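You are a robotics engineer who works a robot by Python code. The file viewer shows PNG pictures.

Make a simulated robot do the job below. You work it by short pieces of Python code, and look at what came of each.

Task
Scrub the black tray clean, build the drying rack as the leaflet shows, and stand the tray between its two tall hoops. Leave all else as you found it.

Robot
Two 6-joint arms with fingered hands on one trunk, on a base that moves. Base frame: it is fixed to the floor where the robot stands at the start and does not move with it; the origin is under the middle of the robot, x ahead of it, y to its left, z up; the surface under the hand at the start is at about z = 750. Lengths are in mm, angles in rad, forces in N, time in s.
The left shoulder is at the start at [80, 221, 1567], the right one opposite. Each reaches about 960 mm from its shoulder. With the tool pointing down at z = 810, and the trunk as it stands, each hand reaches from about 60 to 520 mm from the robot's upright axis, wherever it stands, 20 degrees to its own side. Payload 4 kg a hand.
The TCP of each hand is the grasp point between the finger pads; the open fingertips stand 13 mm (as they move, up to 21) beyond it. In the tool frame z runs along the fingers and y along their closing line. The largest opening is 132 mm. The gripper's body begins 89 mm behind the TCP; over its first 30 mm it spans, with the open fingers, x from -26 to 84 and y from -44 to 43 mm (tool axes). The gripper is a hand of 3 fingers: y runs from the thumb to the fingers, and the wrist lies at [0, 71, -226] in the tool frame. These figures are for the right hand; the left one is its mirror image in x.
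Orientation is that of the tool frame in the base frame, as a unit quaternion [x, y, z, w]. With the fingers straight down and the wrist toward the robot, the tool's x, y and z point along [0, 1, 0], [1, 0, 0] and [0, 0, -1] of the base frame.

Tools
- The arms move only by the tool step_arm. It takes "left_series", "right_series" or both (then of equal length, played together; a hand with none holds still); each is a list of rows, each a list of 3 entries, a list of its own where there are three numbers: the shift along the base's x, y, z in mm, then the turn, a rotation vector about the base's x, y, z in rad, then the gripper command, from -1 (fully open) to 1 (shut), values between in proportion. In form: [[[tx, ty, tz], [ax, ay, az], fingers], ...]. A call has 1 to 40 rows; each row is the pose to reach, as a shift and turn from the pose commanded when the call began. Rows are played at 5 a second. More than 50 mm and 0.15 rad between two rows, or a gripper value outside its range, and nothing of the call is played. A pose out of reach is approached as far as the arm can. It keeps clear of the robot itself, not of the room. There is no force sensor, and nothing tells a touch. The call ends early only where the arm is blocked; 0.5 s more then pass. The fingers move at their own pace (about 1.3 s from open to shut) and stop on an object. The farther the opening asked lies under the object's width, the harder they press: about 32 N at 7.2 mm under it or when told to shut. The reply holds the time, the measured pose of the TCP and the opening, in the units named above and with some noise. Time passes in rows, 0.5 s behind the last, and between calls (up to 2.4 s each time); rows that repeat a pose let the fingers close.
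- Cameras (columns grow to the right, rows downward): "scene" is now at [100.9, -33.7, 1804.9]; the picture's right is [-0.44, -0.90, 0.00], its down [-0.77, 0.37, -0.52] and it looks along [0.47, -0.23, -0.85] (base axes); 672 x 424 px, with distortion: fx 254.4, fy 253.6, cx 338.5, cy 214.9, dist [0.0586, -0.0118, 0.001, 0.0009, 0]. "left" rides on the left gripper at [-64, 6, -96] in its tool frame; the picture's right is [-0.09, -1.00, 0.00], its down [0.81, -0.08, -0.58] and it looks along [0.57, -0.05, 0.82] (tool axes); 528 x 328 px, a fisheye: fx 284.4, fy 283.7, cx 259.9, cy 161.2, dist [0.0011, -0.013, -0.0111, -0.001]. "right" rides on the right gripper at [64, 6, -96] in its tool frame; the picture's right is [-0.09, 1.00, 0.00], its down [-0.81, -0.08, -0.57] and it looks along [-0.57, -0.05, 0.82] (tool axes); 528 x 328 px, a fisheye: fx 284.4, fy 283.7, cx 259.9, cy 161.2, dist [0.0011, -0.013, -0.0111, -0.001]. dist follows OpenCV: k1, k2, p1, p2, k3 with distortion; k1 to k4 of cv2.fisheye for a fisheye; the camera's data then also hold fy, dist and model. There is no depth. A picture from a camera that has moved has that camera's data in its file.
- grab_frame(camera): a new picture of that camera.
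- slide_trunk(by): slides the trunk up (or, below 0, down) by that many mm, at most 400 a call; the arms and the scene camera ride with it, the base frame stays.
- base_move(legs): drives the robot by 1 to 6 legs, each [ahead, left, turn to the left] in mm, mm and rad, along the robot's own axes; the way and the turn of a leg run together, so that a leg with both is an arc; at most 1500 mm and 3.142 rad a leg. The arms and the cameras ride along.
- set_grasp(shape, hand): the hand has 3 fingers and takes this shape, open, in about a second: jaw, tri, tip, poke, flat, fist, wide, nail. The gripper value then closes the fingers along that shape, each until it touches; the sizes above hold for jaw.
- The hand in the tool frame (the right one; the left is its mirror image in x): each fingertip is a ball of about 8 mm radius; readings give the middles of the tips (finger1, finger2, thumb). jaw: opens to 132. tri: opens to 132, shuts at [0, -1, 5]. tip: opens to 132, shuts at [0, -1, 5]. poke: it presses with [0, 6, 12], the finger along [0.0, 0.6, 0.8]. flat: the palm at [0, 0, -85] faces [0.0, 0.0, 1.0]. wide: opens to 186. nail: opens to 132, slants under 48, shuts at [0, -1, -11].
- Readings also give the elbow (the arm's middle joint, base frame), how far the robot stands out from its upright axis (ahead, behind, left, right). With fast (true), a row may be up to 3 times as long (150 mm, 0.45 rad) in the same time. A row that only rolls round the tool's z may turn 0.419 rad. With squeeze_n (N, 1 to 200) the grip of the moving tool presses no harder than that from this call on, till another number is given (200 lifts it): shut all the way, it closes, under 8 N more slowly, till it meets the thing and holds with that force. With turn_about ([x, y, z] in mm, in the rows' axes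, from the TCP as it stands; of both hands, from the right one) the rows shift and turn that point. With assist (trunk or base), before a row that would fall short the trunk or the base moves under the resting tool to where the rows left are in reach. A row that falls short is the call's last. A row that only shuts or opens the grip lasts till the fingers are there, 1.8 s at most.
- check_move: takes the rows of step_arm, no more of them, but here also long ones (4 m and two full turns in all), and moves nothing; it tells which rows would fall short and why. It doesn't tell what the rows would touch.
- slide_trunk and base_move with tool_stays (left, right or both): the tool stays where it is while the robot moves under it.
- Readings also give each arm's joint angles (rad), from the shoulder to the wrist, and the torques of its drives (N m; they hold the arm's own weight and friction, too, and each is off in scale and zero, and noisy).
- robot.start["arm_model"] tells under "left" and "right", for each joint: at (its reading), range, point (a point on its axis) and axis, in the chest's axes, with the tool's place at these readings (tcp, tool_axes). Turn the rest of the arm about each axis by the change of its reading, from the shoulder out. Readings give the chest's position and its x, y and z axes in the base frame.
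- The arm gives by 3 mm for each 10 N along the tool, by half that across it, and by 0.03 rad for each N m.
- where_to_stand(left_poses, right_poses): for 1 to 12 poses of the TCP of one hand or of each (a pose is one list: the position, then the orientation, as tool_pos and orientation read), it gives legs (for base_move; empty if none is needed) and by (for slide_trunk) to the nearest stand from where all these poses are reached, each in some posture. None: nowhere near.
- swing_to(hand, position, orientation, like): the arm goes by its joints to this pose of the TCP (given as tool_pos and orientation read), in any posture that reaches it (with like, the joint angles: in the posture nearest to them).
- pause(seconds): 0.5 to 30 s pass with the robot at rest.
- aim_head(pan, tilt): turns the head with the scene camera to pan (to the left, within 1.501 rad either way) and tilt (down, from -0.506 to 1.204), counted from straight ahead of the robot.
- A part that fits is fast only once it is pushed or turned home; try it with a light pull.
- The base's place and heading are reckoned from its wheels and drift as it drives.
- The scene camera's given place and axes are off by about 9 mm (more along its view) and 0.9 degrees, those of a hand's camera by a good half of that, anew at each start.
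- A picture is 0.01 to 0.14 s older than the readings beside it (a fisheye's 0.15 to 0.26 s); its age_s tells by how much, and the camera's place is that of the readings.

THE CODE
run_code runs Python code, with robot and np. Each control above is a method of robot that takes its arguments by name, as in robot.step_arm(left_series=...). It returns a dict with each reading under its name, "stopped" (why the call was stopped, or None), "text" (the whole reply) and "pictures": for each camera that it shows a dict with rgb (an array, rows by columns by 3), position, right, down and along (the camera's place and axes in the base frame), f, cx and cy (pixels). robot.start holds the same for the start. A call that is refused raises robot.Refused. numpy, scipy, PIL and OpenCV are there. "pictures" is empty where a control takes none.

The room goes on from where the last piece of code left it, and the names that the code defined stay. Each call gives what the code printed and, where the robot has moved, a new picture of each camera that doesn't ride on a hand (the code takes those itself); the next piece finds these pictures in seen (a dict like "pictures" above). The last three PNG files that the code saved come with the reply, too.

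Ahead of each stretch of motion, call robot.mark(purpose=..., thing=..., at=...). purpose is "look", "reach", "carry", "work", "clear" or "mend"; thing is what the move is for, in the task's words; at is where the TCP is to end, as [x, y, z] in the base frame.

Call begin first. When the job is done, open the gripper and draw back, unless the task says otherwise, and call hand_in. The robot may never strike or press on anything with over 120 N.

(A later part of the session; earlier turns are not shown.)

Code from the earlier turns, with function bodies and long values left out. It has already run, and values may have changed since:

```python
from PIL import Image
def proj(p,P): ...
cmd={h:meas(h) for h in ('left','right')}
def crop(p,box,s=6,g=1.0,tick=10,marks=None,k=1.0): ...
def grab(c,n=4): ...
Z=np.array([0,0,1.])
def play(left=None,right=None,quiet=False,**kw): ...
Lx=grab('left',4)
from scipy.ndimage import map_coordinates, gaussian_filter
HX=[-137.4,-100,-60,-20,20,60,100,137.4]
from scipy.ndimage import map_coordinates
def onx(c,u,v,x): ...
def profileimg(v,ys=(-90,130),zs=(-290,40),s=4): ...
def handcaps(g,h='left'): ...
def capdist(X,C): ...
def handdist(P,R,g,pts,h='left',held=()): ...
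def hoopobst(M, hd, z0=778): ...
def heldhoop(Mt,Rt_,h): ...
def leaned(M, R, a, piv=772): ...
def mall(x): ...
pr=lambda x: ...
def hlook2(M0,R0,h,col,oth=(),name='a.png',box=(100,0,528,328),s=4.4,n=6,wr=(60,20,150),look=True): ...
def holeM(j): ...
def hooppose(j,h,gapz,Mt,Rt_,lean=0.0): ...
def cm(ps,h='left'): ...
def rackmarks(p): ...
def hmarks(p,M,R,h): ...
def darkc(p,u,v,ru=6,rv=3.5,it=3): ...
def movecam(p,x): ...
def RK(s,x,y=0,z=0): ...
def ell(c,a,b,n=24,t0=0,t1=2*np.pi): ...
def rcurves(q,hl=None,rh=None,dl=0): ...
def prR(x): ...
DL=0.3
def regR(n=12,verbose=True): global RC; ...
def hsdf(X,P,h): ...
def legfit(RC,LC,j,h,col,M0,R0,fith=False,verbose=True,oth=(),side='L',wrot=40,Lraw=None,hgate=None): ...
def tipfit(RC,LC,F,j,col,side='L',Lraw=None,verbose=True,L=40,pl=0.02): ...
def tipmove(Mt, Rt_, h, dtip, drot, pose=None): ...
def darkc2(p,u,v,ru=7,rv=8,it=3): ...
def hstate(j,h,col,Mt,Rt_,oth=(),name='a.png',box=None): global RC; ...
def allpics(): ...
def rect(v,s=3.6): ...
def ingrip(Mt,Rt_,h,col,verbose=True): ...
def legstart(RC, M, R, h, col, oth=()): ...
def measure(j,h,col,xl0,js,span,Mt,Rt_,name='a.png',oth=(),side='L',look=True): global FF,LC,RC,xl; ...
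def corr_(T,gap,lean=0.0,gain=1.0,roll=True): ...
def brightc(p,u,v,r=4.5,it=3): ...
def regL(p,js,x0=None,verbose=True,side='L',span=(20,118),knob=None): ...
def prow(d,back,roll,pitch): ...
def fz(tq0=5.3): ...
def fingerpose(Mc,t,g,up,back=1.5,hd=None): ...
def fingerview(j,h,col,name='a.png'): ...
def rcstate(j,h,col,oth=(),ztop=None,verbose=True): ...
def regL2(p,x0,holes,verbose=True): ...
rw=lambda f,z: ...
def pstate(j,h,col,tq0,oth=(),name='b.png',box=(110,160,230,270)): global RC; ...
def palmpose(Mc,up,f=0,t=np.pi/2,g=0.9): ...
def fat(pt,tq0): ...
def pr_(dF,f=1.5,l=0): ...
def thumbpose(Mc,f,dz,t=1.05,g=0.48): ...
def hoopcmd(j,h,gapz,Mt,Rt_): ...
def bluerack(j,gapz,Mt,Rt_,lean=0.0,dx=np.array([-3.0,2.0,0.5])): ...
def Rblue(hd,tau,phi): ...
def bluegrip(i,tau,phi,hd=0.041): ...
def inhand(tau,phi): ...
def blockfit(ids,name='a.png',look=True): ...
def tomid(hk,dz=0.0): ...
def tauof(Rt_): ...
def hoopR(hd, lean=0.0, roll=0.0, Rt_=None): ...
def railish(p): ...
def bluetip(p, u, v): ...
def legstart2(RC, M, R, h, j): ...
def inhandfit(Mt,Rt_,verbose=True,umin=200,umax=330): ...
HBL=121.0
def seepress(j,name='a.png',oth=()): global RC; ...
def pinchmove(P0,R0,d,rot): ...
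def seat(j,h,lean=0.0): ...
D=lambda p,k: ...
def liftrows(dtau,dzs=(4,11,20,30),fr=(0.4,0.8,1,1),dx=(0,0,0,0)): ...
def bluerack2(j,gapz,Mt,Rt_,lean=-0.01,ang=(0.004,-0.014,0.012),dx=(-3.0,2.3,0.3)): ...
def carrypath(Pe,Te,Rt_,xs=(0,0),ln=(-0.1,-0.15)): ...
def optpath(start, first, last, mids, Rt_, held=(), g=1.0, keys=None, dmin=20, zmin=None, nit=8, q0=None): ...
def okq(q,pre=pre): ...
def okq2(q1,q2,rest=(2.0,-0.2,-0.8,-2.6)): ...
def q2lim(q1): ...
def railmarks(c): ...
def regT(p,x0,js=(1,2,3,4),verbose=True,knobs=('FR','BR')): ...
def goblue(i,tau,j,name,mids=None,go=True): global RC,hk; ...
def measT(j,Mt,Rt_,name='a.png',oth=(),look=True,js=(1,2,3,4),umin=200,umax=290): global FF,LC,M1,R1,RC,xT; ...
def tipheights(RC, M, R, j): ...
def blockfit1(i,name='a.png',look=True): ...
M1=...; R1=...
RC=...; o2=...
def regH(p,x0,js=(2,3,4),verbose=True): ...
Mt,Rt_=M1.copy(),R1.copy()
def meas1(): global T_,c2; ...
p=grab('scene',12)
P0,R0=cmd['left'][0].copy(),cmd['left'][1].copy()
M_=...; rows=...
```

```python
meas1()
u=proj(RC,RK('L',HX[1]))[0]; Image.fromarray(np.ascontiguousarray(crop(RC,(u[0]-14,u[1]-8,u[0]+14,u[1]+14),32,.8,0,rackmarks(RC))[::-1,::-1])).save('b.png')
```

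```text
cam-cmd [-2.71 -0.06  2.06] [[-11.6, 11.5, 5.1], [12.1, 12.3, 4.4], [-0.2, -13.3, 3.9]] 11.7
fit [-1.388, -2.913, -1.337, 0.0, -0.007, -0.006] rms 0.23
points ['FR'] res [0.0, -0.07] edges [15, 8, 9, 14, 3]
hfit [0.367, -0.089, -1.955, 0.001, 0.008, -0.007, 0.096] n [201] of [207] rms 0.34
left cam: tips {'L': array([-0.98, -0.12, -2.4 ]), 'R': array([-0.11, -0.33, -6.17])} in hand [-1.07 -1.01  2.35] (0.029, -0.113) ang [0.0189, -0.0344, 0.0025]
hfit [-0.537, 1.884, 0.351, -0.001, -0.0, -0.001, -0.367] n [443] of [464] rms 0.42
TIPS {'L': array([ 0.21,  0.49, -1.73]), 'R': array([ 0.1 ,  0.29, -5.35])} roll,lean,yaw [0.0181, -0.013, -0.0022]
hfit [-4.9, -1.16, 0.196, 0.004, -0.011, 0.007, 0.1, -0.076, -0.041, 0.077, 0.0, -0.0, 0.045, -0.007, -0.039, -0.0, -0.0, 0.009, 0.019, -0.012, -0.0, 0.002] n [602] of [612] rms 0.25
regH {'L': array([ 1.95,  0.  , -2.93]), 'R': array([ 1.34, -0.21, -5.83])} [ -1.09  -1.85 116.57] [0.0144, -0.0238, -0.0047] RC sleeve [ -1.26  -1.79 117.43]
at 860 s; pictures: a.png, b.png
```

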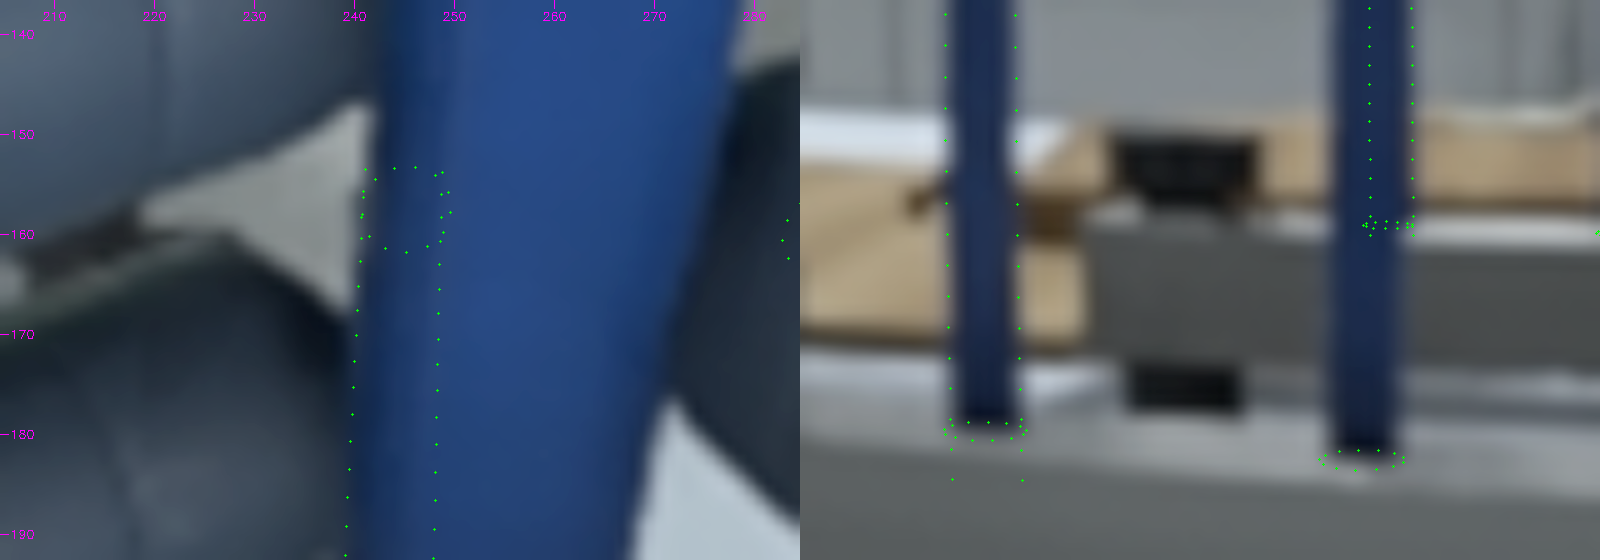

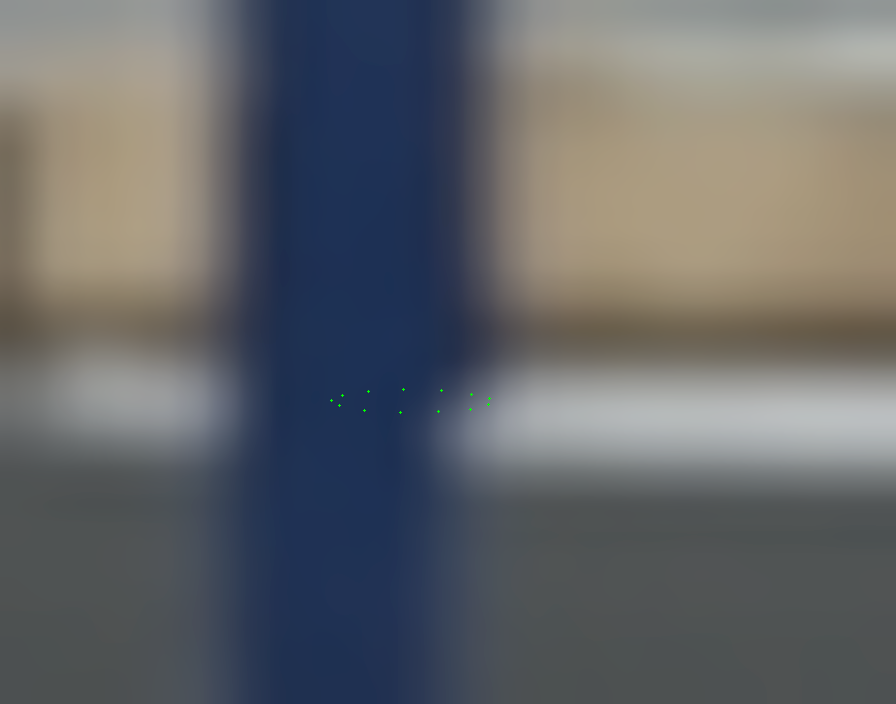

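```python
P0,R0=cmd['left'][0].copy(),cmd['left'][1].copy()
rows=[pinchmove(P0,R0,[f,l,dz],[0,0,y])+(1.0,) for f,l,dz,y in ((0,0,5.5,0.004),(-0.4,-0.3,5.8,0.011),(-0.4,-0.3,3,0.011),(-0.3,-0.3,0,0.011))]
robot.mark(purpose='mend',thing='fourth blue hoop',at=[float(x) for x in rows[-1][0]])
play(left=rows); seepress(1); meas1()
```

```text
left t 860.8 pos [726.4 131.  923.2] err [-3.85 -0.36  1.18] rot [-0.012, 0.003, -0.001] gap 11.7 q [-0.33 -0.59  0.    1.97 -0.36 -0.67 -2.47] tq [ 0.39 -2.49  0.61  3.47 -1.14 -0.23 -0.31]
cam-cmd [-1.78  0.46  2.  ] [[-11.6, 11.5, 5.1], [12.1, 12.3, 4.4], [-0.2, -13.3, 3.9]] 11.7
F 5.1
cam-cmd [-1.75  0.61  1.88] [[-11.6, 11.5, 5.1], [12.1, 12.3, 4.4], [-0.2, -13.3, 3.9]] 11.7
fit [-1.634, -2.967, -1.324, -0.0, -0.003, -0.01] rms 0.24
points ['FR'] res [0.0, -0.06] edges [3, 15, 7, 9, 12]
hfit [0.55, -0.097, -1.92, 0.0, 0.002, -0.009, 0.137] n [198] of [206] rms 0.32
left cam: tips {'L': array([-0.97, -0.13, -2.66]), 'R': array([ 0.17, -0.34, -6.19])} in hand [-0.89 -1.02  2.39] (0.023, -0.115) ang [0.0177, -0.038, 0.0039]
hfit [-0.543, 1.904, 0.304, -0.0, 0.0, -0.002, -0.36] n [435] of [454] rms 0.41
TIPS {'L': array([ 0.42,  0.11, -2.41]), 'R': array([ 0.93, -0.09, -5.87])} roll,lean,yaw [0.0173, -0.0221, 0.0009]
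hfit [-3.7, -0.28, 0.511, 0.002, -0.005, 0.004, 0.098, -0.029, 0.034, 0.104, -0.0, -0.0, 0.022, -0.019, -0.061, -0.0, -0.0, -0.005, 0.108, -0.018, -0.0, 0.001] n [609] of [615] rms 0.27
regH {'L': array([ 1.78, -0.38, -3.34]), 'R': array([ 2.19, -0.59, -6.42])} [ -1.84  -2.36 116.04] [0.0154, -0.0329, 0.0003] RC sleeve [ -1.85  -2.08 116.81]
at 868 s; pictures: scene, a.png
```

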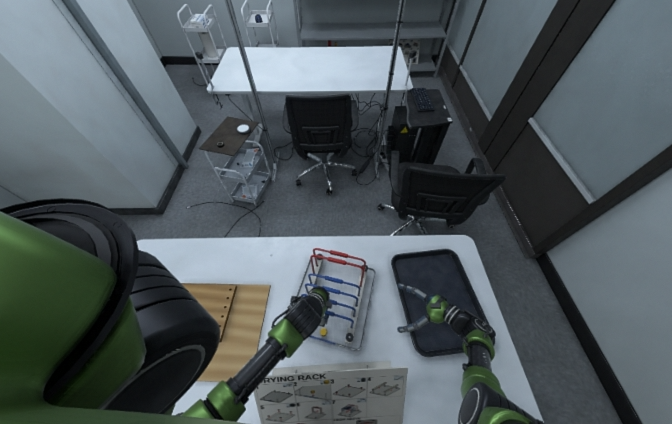

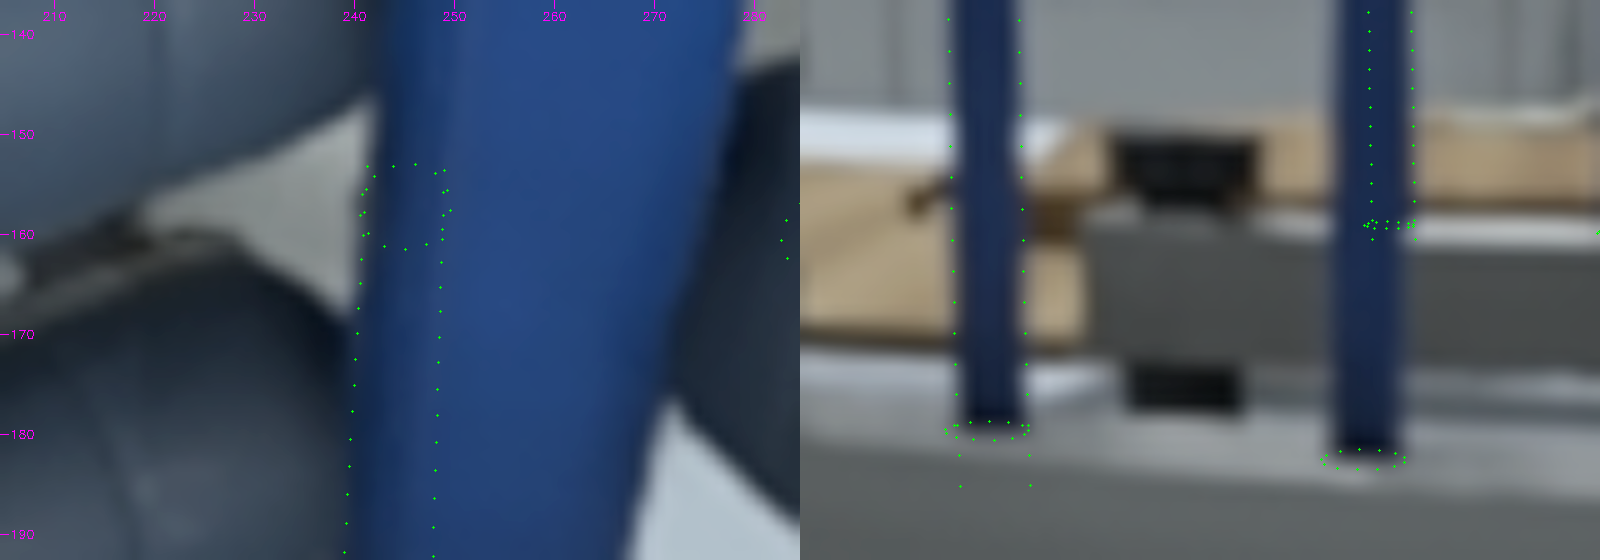

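```python
P0,R0=cmd['left'][0].copy(),cmd['left'][1].copy()
rows=[pinchmove(P0,R0,[f,l,dz],[0,t,y])+(1.0,) for f,l,dz,t,y in ((0,0,5.5,0,0),(-0.3,0,6.0,0.014,0.002))]
play(left=rows); seepress(1,'b.png'); meas1()
```

```text
left t 871.7 pos [725.3 133.6 928. ] err [-4.71  2.19 -0.02] rot [-0.008, 0.003, 0.002] gap 11.9 q [-0.32 -0.59  0.    1.98 -0.35 -0.7  -2.48] tq [-0.64 -0.84  0.61  5.73 -0.13  0.42 -0.06]
cam-cmd [-1.55  0.96 -0.99] [[-11.5, 13.9, 5.7], [12.1, 12.3, 4.4], [-0.2, -13.3, 3.9]] 11.9
F -0.3
cam-cmd [-1.57  0.85 -0.94] [[-11.5, 13.9, 5.7], [12.1, 12.3, 4.4], [-0.2, -13.3, 3.9]] 11.9
fit [-1.798, -2.401, -1.168, 0.001, -0.003, -0.009] rms 0.21
points ['FR'] res [-0.0, -0.05] edges [15, 8, 8, 14]
hfit [0.03, -0.021, -1.671, 0.0, 0.002, 0.008, 0.114] n [214] of [219] rms 0.29
left cam: tips {'L': array([-4.17, -0.52, -1.34]), 'R': array([ 0.02, -0.72, -1.79])} in hand [-1.41 -0.94  2.64] (0.019, -0.097) ang [0.0025, -0.0284, 0.0195]
hfit [0.613, -2.062, 0.041, 0.004, 0.001, 0.001, -0.359] n [450] of [469] rms 0.51
TIPS {'L': array([-0.52,  0.47,  0.91]), 'R': array([ 0.29,  0.24, -0.51])} roll,lean,yaw [0.0071, -0.0112, 0.0025]
hfit [-4.769, -1.217, 0.25, 0.005, -0.011, 0.007, 0.078, -0.015, 0.316, 0.001, 0.0, 0.0, -0.014, 0.025, -0.582, -0.0, -0.0, 0.023, -0.211, 1.943, -0.0, 0.0] n [598] of [606] rms 0.22
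regH {'L': array([-1.46, -0.39, -1.9 ]), 'R': array([ 1.28, -0.61, -1.46])} [ -2.05  -0.26 119.3 ] [-0.0021, -0.0174, 0.0122] RC sleeve [ -1.32  -0.5  121.19]
at 872 s; pictures: scene, b.png, a.png
```

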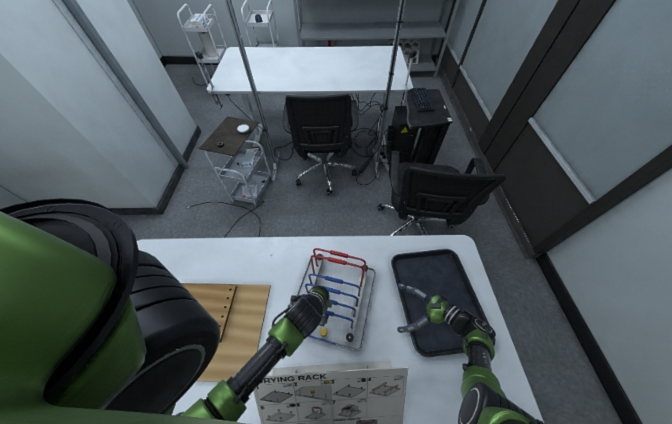

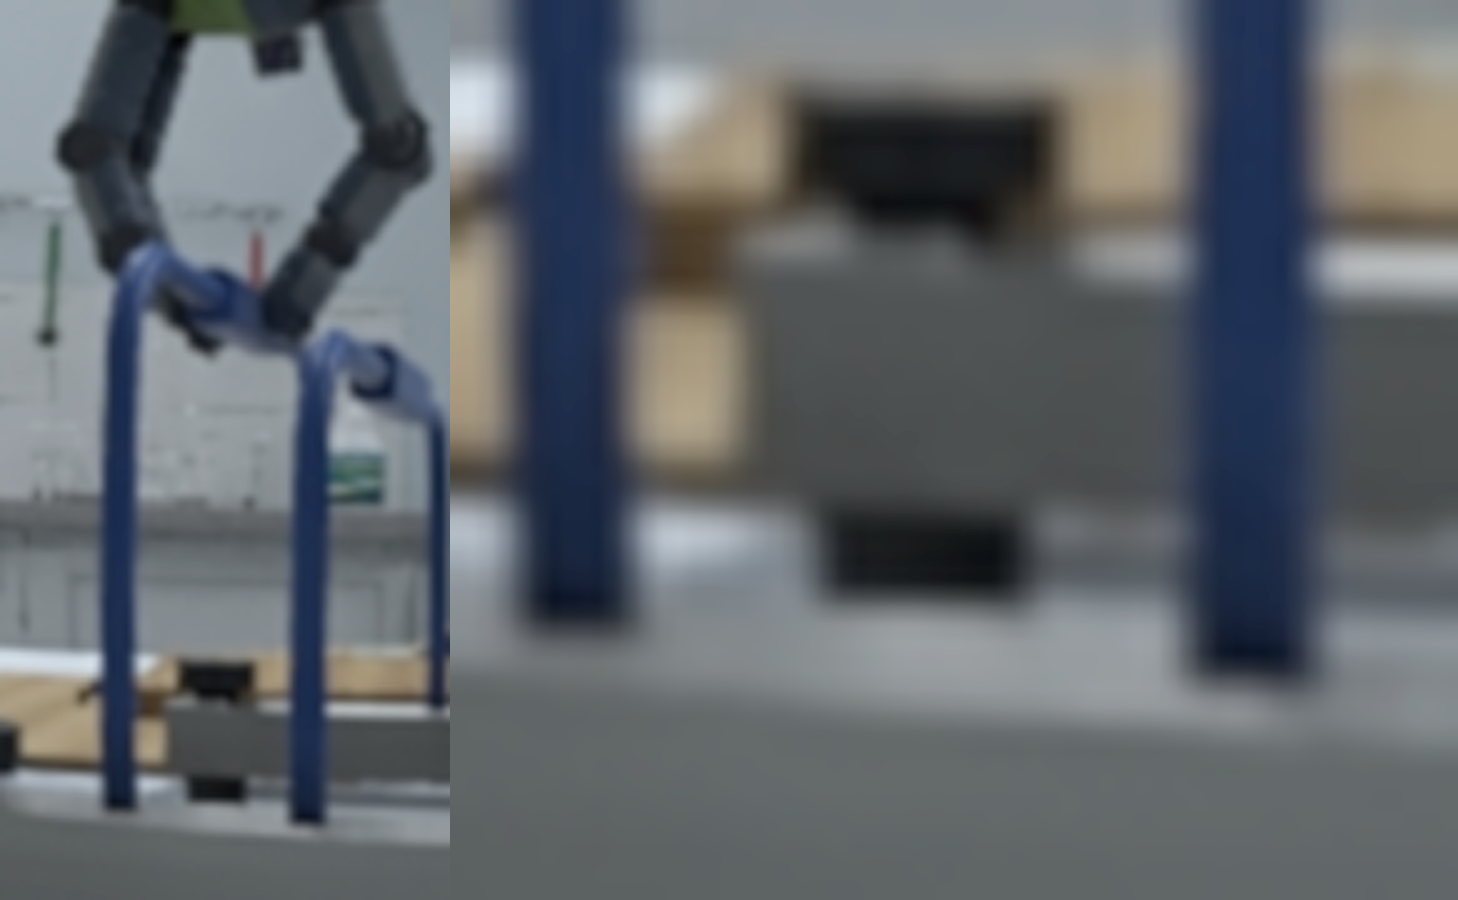

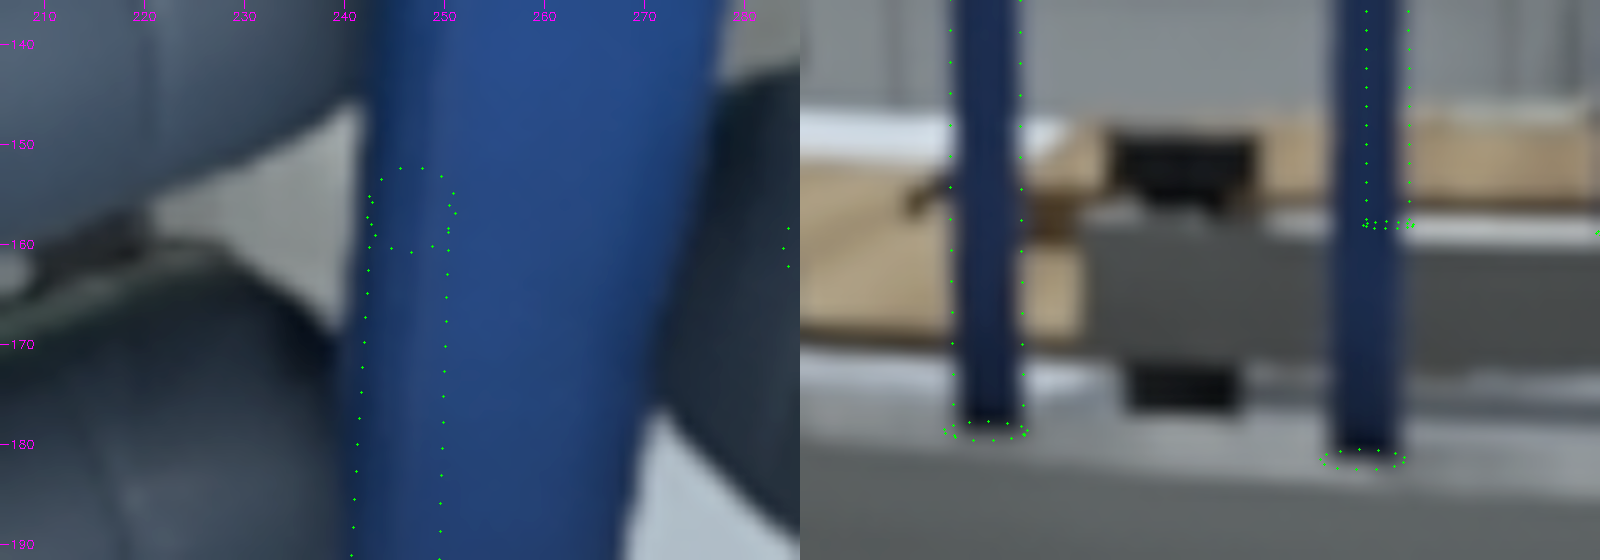

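```python
HBL=119.3; o2=(o2[0],o2[1],HBL); Mt,Rt_=M1.copy(),R1.copy()
P,R=tipmove(Mt,Rt_,HBL,[1.2,-1.0,0.0],[-0.002,0,-0.015])
play(left=[(P,R,1.0)]); meas1()
for j,h,c in ((2,HBL,'b'),(3,HBL,'b'),(4,HBL,'b')): rcstate(j,h,c)
u=proj(RC,RK('L',HX[1]))[0]; Image.fromarray(np.ascontiguousarray(crop(RC,(u[0]-14,u[1]-8,u[0]+14,u[1]+14),32,.8,0,rackmarks(RC))[::-1,::-1])).save('b.png')
```

```text
left t 873.2 pos [727.6 132.6 927. ] err [-3.42  2.09 -1.03] rot [-0.005, 0.008, 0.001] gap 10.3 q [-0.31 -0.59  0.    1.98 -0.32 -0.69 -2.52] tq [ 0.24 -0.85  0.62  5.33 -0.14  0.59 -0.08]
cam-cmd [-1.81  1.78  0.27] [[-11.5, 13.9, 5.7], [12.6, 13.3, 5.3], [-0.2, -13.3, 3.9]] 10.3
fit [-1.65, -2.954, -2.325, 0.0, -0.003, -0.006] rms 0.2
points ['FR'] res [0.0, -0.13] edges [3, 15, 9, 4, 14, 3]
hfit [0.391, 0.278, 1.312, -0.001, 0.002, -0.008, 0.179] n [215] of [218] rms 0.31
left cam: tips {'L': array([-0.34, -1.22, -0.51]), 'R': array([ 1.02, -1.45, -1.4 ])} in hand [-1.01 -0.67  3.95] (0.005, -0.099) ang [0.0046, -0.0403, 0.0052]
hfit [-0.258, 0.871, 0.054, 0.0, 0.0, -0.001, -0.395] n [444] of [465] rms 0.41
TIPS {'L': array([0.44, 0.19, 1.24]), 'R': array([ 1.2 , -0.05,  0.46])} roll,lean,yaw [0.0039, -0.0245, 0.0022]
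hfit [-4.161, -1.01, -0.334, 0.003, -0.009, 0.006, 0.09, 0.039, 0.109, 0.12, 0.0, 0.0, -0.031, 0.039, -0.223, -0.0, -0.0, -0.012, -0.005, -0.009, -0.0, 0.001] n [599] of [607] rms 0.23
regH {'L': array([ 2.05, -0.92, -0.42]), 'R': array([ 2.23, -1.15, -0.73])} [ -1.4   -1.22 118.67] [0.0016, -0.0309, -0.0006] RC sleeve [ -1.95  -0.4  120.12]
RC: bar z 904.05 depth 18.95 top fwd,lat [ 0.4  -0.05] roll,lean,yaw [-0.0, -0.0039, -0.0022]
RC: bar z 904.48 depth 18.52 top fwd,lat [0.29 0.02] roll,lean,yaw [-0.0, 0.0003, -0.0007]
RC: bar z 904.07 depth 18.93 top fwd,lat [ 0.59 -0.02] roll,lean,yaw [-0.0, 0.0007, -0.0019]
at 873 s; pictures: scene, a.png, b.png
```

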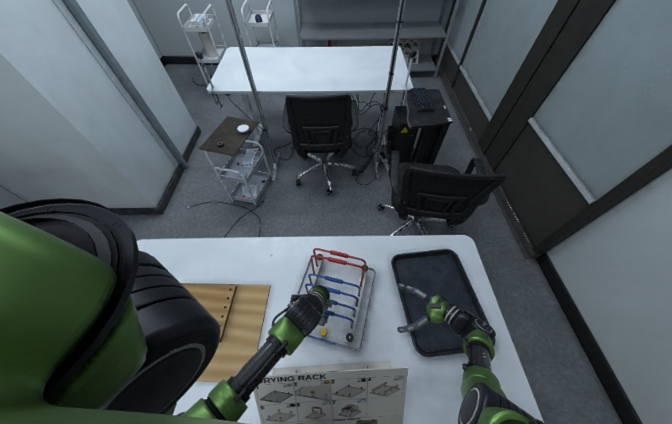

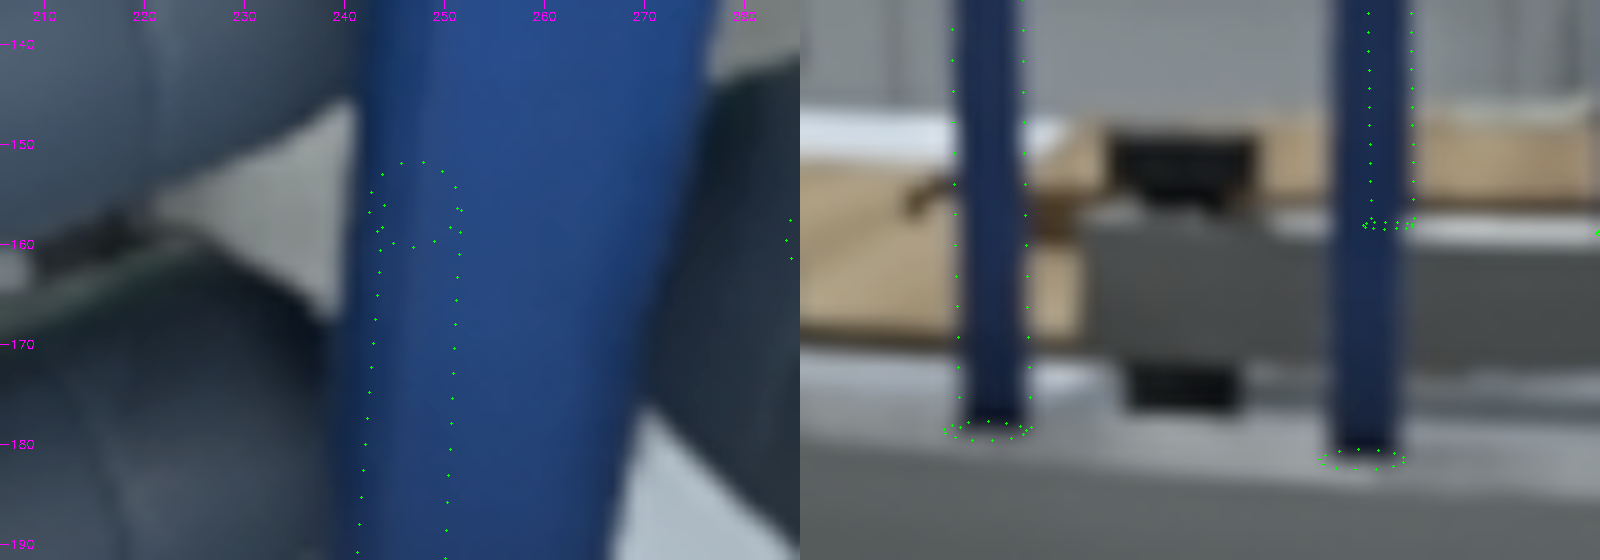

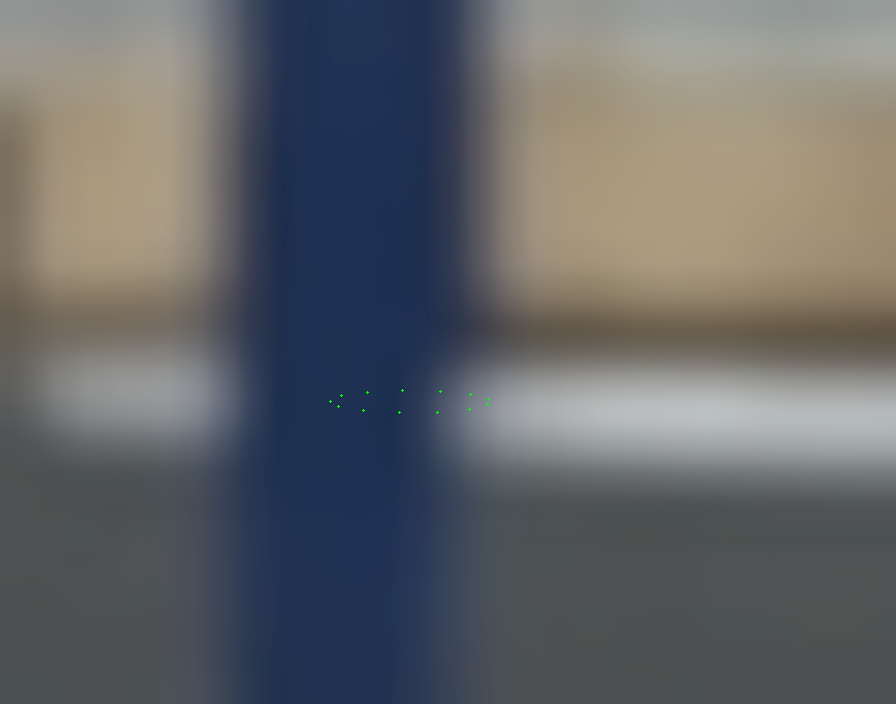

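```python
Mt,Rt_=M1.copy(),R1.copy()
P,R=tipmove(Mt,Rt_,HBL,[-0.9,-0.8,0.6],[0,0,0])
play(left=[(P,R,1.0)]); meas1()
c_=RC; print('pred FL spacer',proj(RC,RK('L',-137.4+DL,0,-30)),'knob',proj(RC,RK('L',-137.4+DL,0,11)),'L1',proj(RC,RK('L',HX[1]+DL)),'L2',proj(RC,RK('L',HX[2]+DL,0,25)))
g=gaussian_filter(RC['rgb'].astype(float).mean(2),0.5)
def edges(v,u0,u1,n=2):
    us=np.arange(u0,u1,.05); pr_=np.mean([map_coordinates(g,[np.full(len(us),v+d),us],order=3) for d in np.linspace(-n,n,5)],0); gr=np.gradient(pr_); return round(us[gr.argmin()],2),round(us[gr.argmax()],2)
for nm,X,w in (('FL spacer',RK('L',-137.4+DL,0,-27),8.5),('FL knob',RK('L',-137.4+DL,0,11),10.5),('L2 leg',RK('L',HX[2]+DL,0,25),5),('L3 leg',RK('L',HX[3]+DL,0,25),4.5),('R2 leg',RK('R',HX[2],0,45),7),('R1 leg',RK('R',HX[1],0,45),7),('L1 leg',RK('L',HX[1]+DL,0,25),8)):
    u,v=proj(RC,X)[0]; e=edges(v,u-w,u+w,1); print(nm,round(u,2),e,round(np.mean(e)-u,2),round(e[1]-e[0],2))
```

```text
left t 873.9 pos [725.8 131.4 927.8] err [-4.19  1.5  -0.83] rot [-0.005, 0.008, -0.0] gap 10.3 q [-0.32 -0.59  0.    1.98 -0.33 -0.7  -2.51] tq [-0.5  -1.47  0.55  5.75 -0.3   0.43 -0.02]
cam-cmd [-1.58  2.55  0.13] [[-11.5, 13.9, 5.7], [12.6, 13.3, 5.3], [-0.2, -13.3, 3.9]] 10.3
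fit [-1.493, -3.37, -2.207, -0.0, -0.004, -0.008] rms 0.26
points ['FR'] res [0.01, -0.39] edges [4, 15, 9, 10, 13, 4]
hfit [-0.029, 0.048, -0.354, -0.0, 0.005, -0.007, 0.199] n [214] of [214] rms 0.3
left cam: tips {'L': array([-0.83, -0.4 ,  1.48]), 'R': array([ 0.57, -0.61, -1.42])} in hand [-1.04 -0.62  3.59] (0.005, -0.109) ang [0.0146, -0.0415, 0.0052]
hfit [-0.569, 1.934, 0.291, 0.0, 0.0, -0.001, -0.353] n [448] of [471] rms 0.42
TIPS {'L': array([0.34, 0.92, 3.2 ]), 'R': array([0.7 , 0.7 , 0.33])} roll,lean,yaw [0.0144, -0.0223, 0.0002]
hfit [-4.707, -0.976, -0.134, 0.003, -0.011, 0.007, 0.101, -0.029, 0.116, 0.037, 0.0, 0.0, 0.005, 0.078, -0.18, -0.0, -0.001, 0.018, 0.028, 0.018, -0.0, 0.001] n [601] of [604] rms 0.23
regH {'L': array([ 1.74, -0.24,  1.31]), 'R': array([ 1.7 , -0.47, -0.92])} [ -1.72  -1.67 119.44] [0.0111, -0.0301, -0.0019] RC sleeve [ -1.99  -0.91 121.02]
pred FL spacer [[308.57  57.19]] knob [[308.48  80.18]] L1 [[287.45  72.92]] L2 [[264.04  86.7 ]]
FL spacer 308.57 (np.float64(302.27), np.float64(314.47)) -0.2 12.2
FL knob 308.48 (np.float64(300.53), np.float64(315.98)) -0.22 15.45
L2 leg 264.04 (np.float64(268.44), np.float64(265.54)) 2.95 -2.9
L3 leg 240.25 (np.float64(238.5), np.float64(242.1)) 0.05 3.6
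R2 leg 289.93 (np.float64(285.43), np.float64(293.23)) -0.6 7.8
R1 leg 327.72 (np.float64(324.72), np.float64(331.47)) 0.37 6.75
L1 leg 287.32 (np.float64(285.32), np.float64(293.47)) 2.07 8.15
at 874 s; pictures: scene, a.png
```

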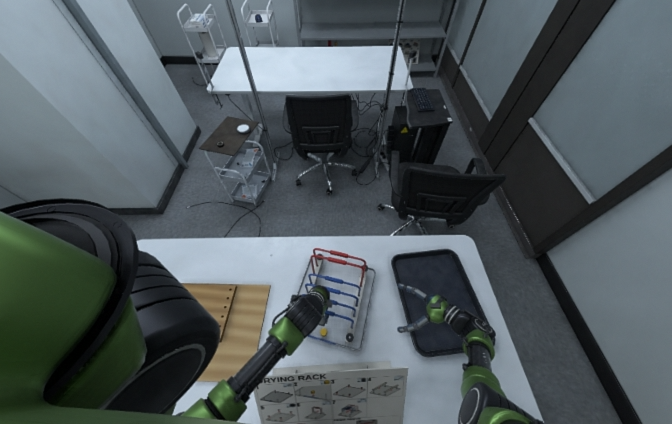

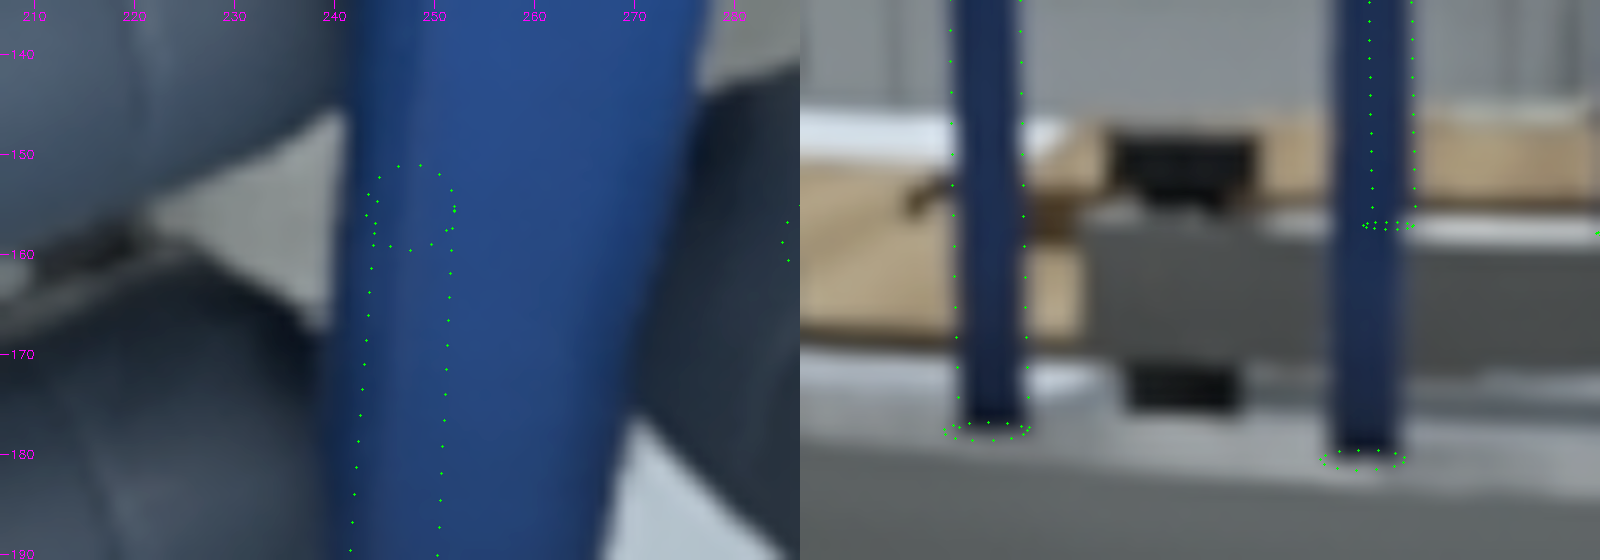

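```python
rows=[tipmove(Mt,Rt_,HBL,d,[-0.002,0,0])+(1.0,) for d in ([-0.2,-0.9,0.2],[-0.2,-0.9,-1.6],[-0.2,-0.9,-4.4])]
robot.mark(purpose='work',thing='fourth blue hoop',at=[float(x) for x in rows[-1][0]-Z*16])
play(left=rows); seepress(1,'b.png'); meas1()
```

```text
left t 874.8 pos [726.3 130.3 924.3] err [-3.37  1.    0.07] rot [-0.0, 0.007, -0.0] gap 10.3 q [-0.33 -0.59  0.    1.97 -0.34 -0.69 -2.49] tq [ 0.25 -0.75  0.58  5.36 -0.22  0.56 -0.03]
cam-cmd [-1.48  0.71  0.97] [[-11.5, 13.9, 5.7], [12.6, 13.3, 5.3], [-0.2, -13.3, 3.9]] 10.3
F 0.6
cam-cmd [-1.48  0.71  0.97] [[-11.5, 13.9, 5.7], [12.6, 13.3, 5.3], [-0.2, -13.3, 3.9]] 10.3
fit [-1.888, -3.272, -1.252, -0.0, -0.003, -0.007] rms 0.23
points ['FR'] res [0.0, -0.28] edges [5, 14, 9, 7, 13, 3]
hfit [-0.502, 0.07, -1.378, 0.001, 0.004, -0.007, 0.097] n [214] of [215] rms 0.33
left cam: tips {'L': array([-1.1 , -1.04,  0.86]), 'R': array([ 0.41, -1.21, -4.05])} in hand [-1.52 -0.6   2.57] (0.003, -0.118) ang [0.0247, -0.0423, 0.0055]
hfit [-1.247, 4.255, 0.693, -0.002, -0.0, -0.003, -0.353] n [441] of [463] rms 0.39
TIPS {'L': array([0.39, 0.11, 2.04]), 'R': array([ 0.44, -0.08, -2.54])} roll,lean,yaw [0.0229, -0.0244, -0.0015]
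hfit [-4.272, -1.375, -0.762, 0.003, -0.01, 0.006, 0.107, -0.009, 0.065, 0.066, 0.0, 0.001, 0.019, 0.07, -0.301, -0.0, -0.001, -0.017, 0.007, 0.008, -0.0, 0.001] n [606] of [616] rms 0.25
regH {'L': array([ 1.43, -0.38,  1.36]), 'R': array([ 1.66, -0.58, -2.95])} [ -2.22  -3.05 118.41] [0.0215, -0.0328, -0.0007] RC sleeve [ -2.34  -2.71 118.99]
at 875 s; pictures: scene, b.png, a.png
```

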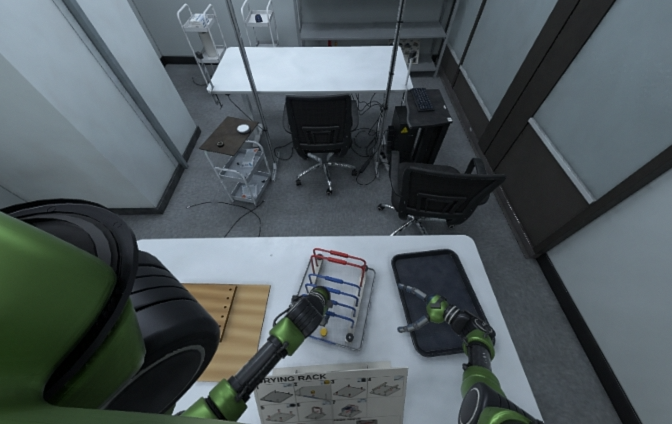

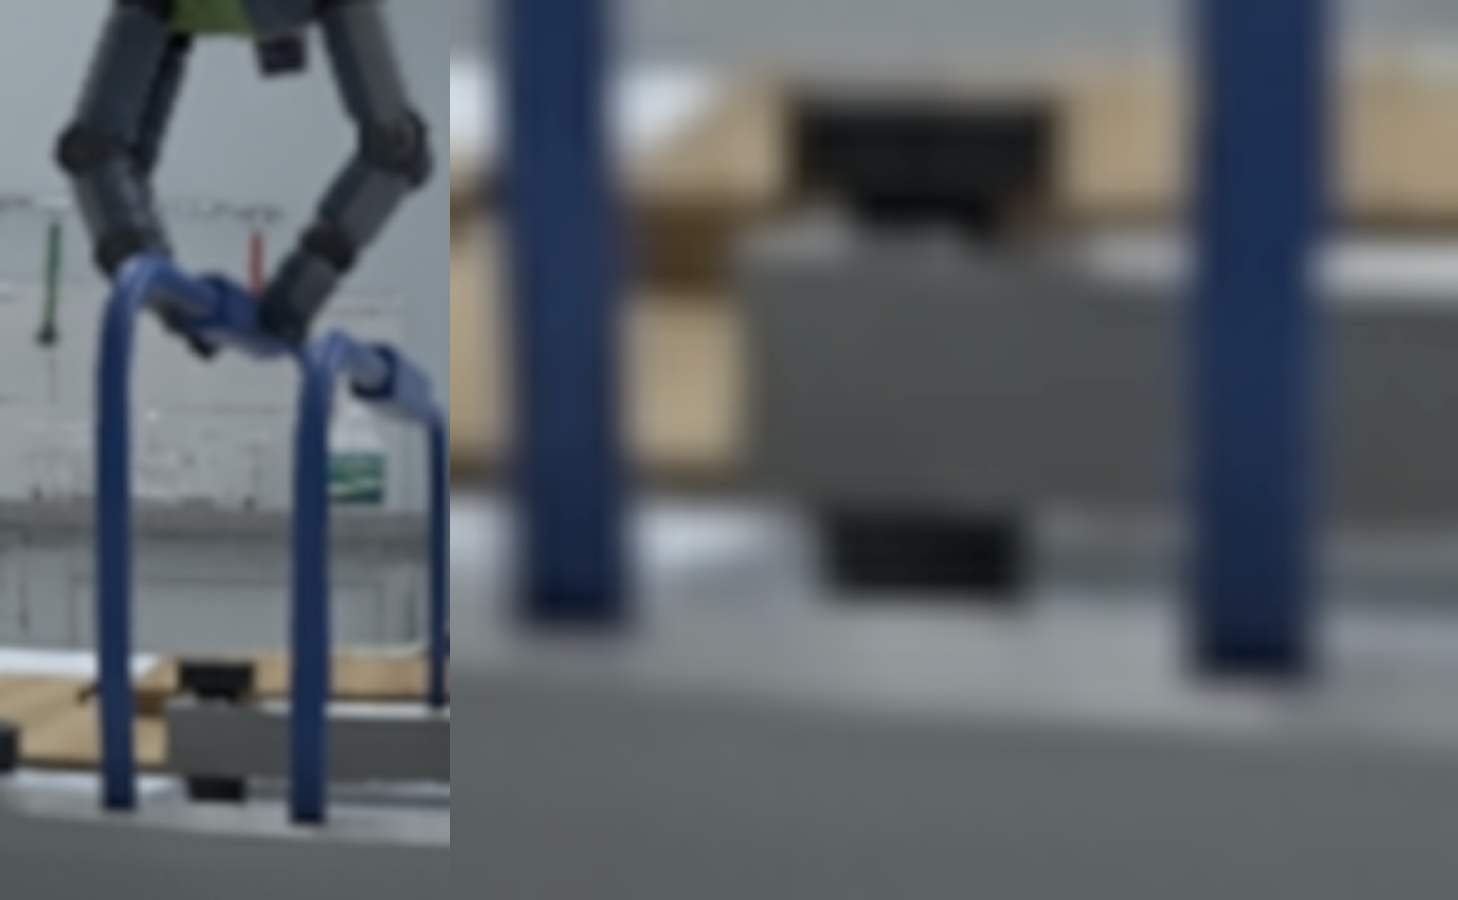

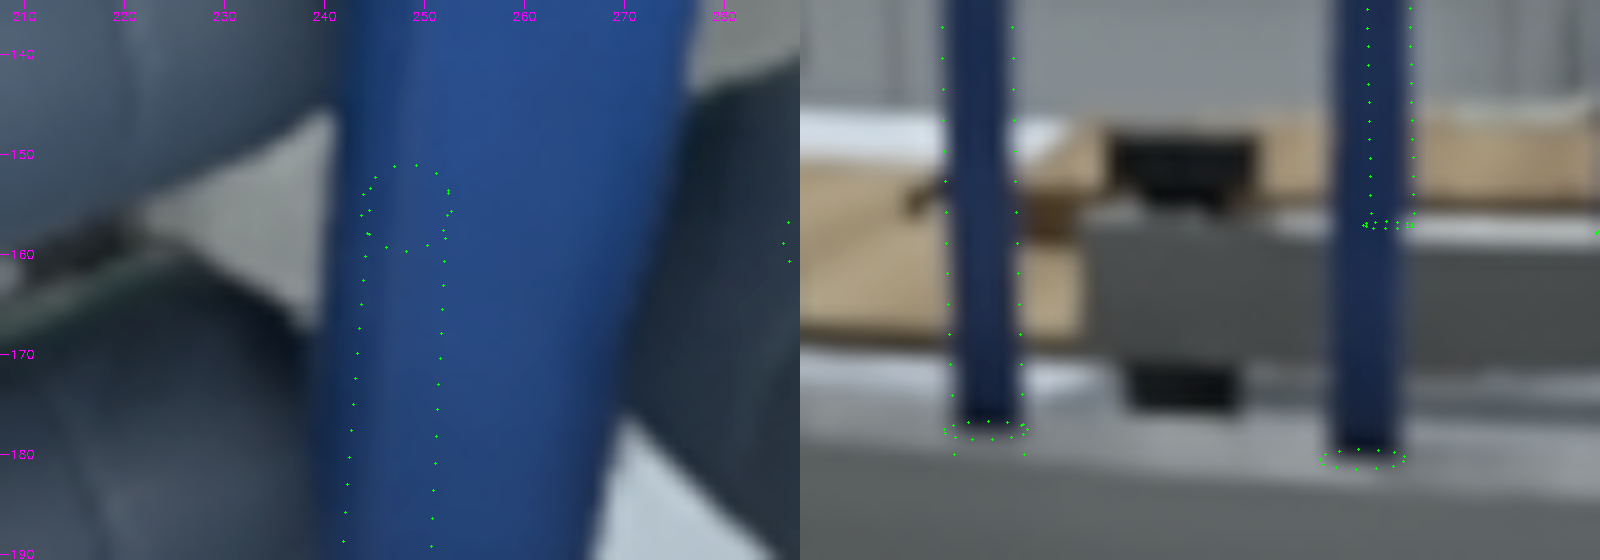

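```python
rows=[tipmove(Mt,Rt_,HBL,d,[0,0,0])+(1.0,) for d in ([0,0.2,-2.0],[0,0.4,-4.2])]
play(left=rows); seepress(1,'b.png'); meas1()
```

```text
left t 875.6 pos [726.9 131.3 920.7] err [-2.84  1.61  0.67] rot [-0.003, 0.007, -0.0] gap 10.3 q [-0.33 -0.58  0.    1.96 -0.34 -0.68 -2.49] tq [ 0.19 -0.73  0.56  5.4  -0.3   0.58 -0.03]
cam-cmd [-1.41  0.88  0.47] [[-11.5, 13.9, 5.7], [12.6, 13.3, 5.3], [-0.2, -13.3, 3.9]] 10.3
F 0.5
cam-cmd [-1.41  0.88  0.47] [[-11.5, 13.9, 5.7], [12.6, 13.3, 5.3], [-0.2, -13.3, 3.9]] 10.3
fit [-1.724, -2.683, 0.248, 0.001, -0.004, -0.005] rms 0.18
points ['FR'] res [-0.0, 0.02] edges [4, 15, 7, 4, 4, 14, 4]
hfit [-0.419, 0.086, -1.233, 0.0, 0.006, -0.003, 0.135] n [215] of [215] rms 0.31
left cam: tips {'L': array([-1.18, -0.07, -2.73]), 'R': array([ 1.22, -0.25, -7.25])} in hand [-1.43 -0.58  2.72] (0.002, -0.118) ang [0.0228, -0.0433, 0.01]
hfit [0.531, -1.41, 2.036, 0.032, 0.011, -0.002, -0.361] n [442] of [462] rms 0.5
TIPS {'L': array([ 0.07, -1.1 ,  2.76]), 'R': array([ 0.72, -1.04, -8.3 ])} roll,lean,yaw [0.0553, -0.0131, 0.0014]
hfit [-3.887, -0.811, -0.056, 0.002, -0.011, 0.01, 0.11, -0.054, 0.15, 0.069, 0.0, 0.001, -0.011, 0.031, -0.218, -0.0, -0.0, 0.062, -0.164, 0.023, -0.0, 0.001] n [612] of [614] rms 0.29
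regH {'L': array([ 0.79,  0.26, -2.9 ]), 'R': array([ 1.14,  0.07, -7.14])} [ -2.75  -2.36 114.19] [0.0212, -0.0325, -0.0001] RC sleeve [ -1.02  -7.67 116.33]
at 876 s; pictures: scene, b.png, a.png
```

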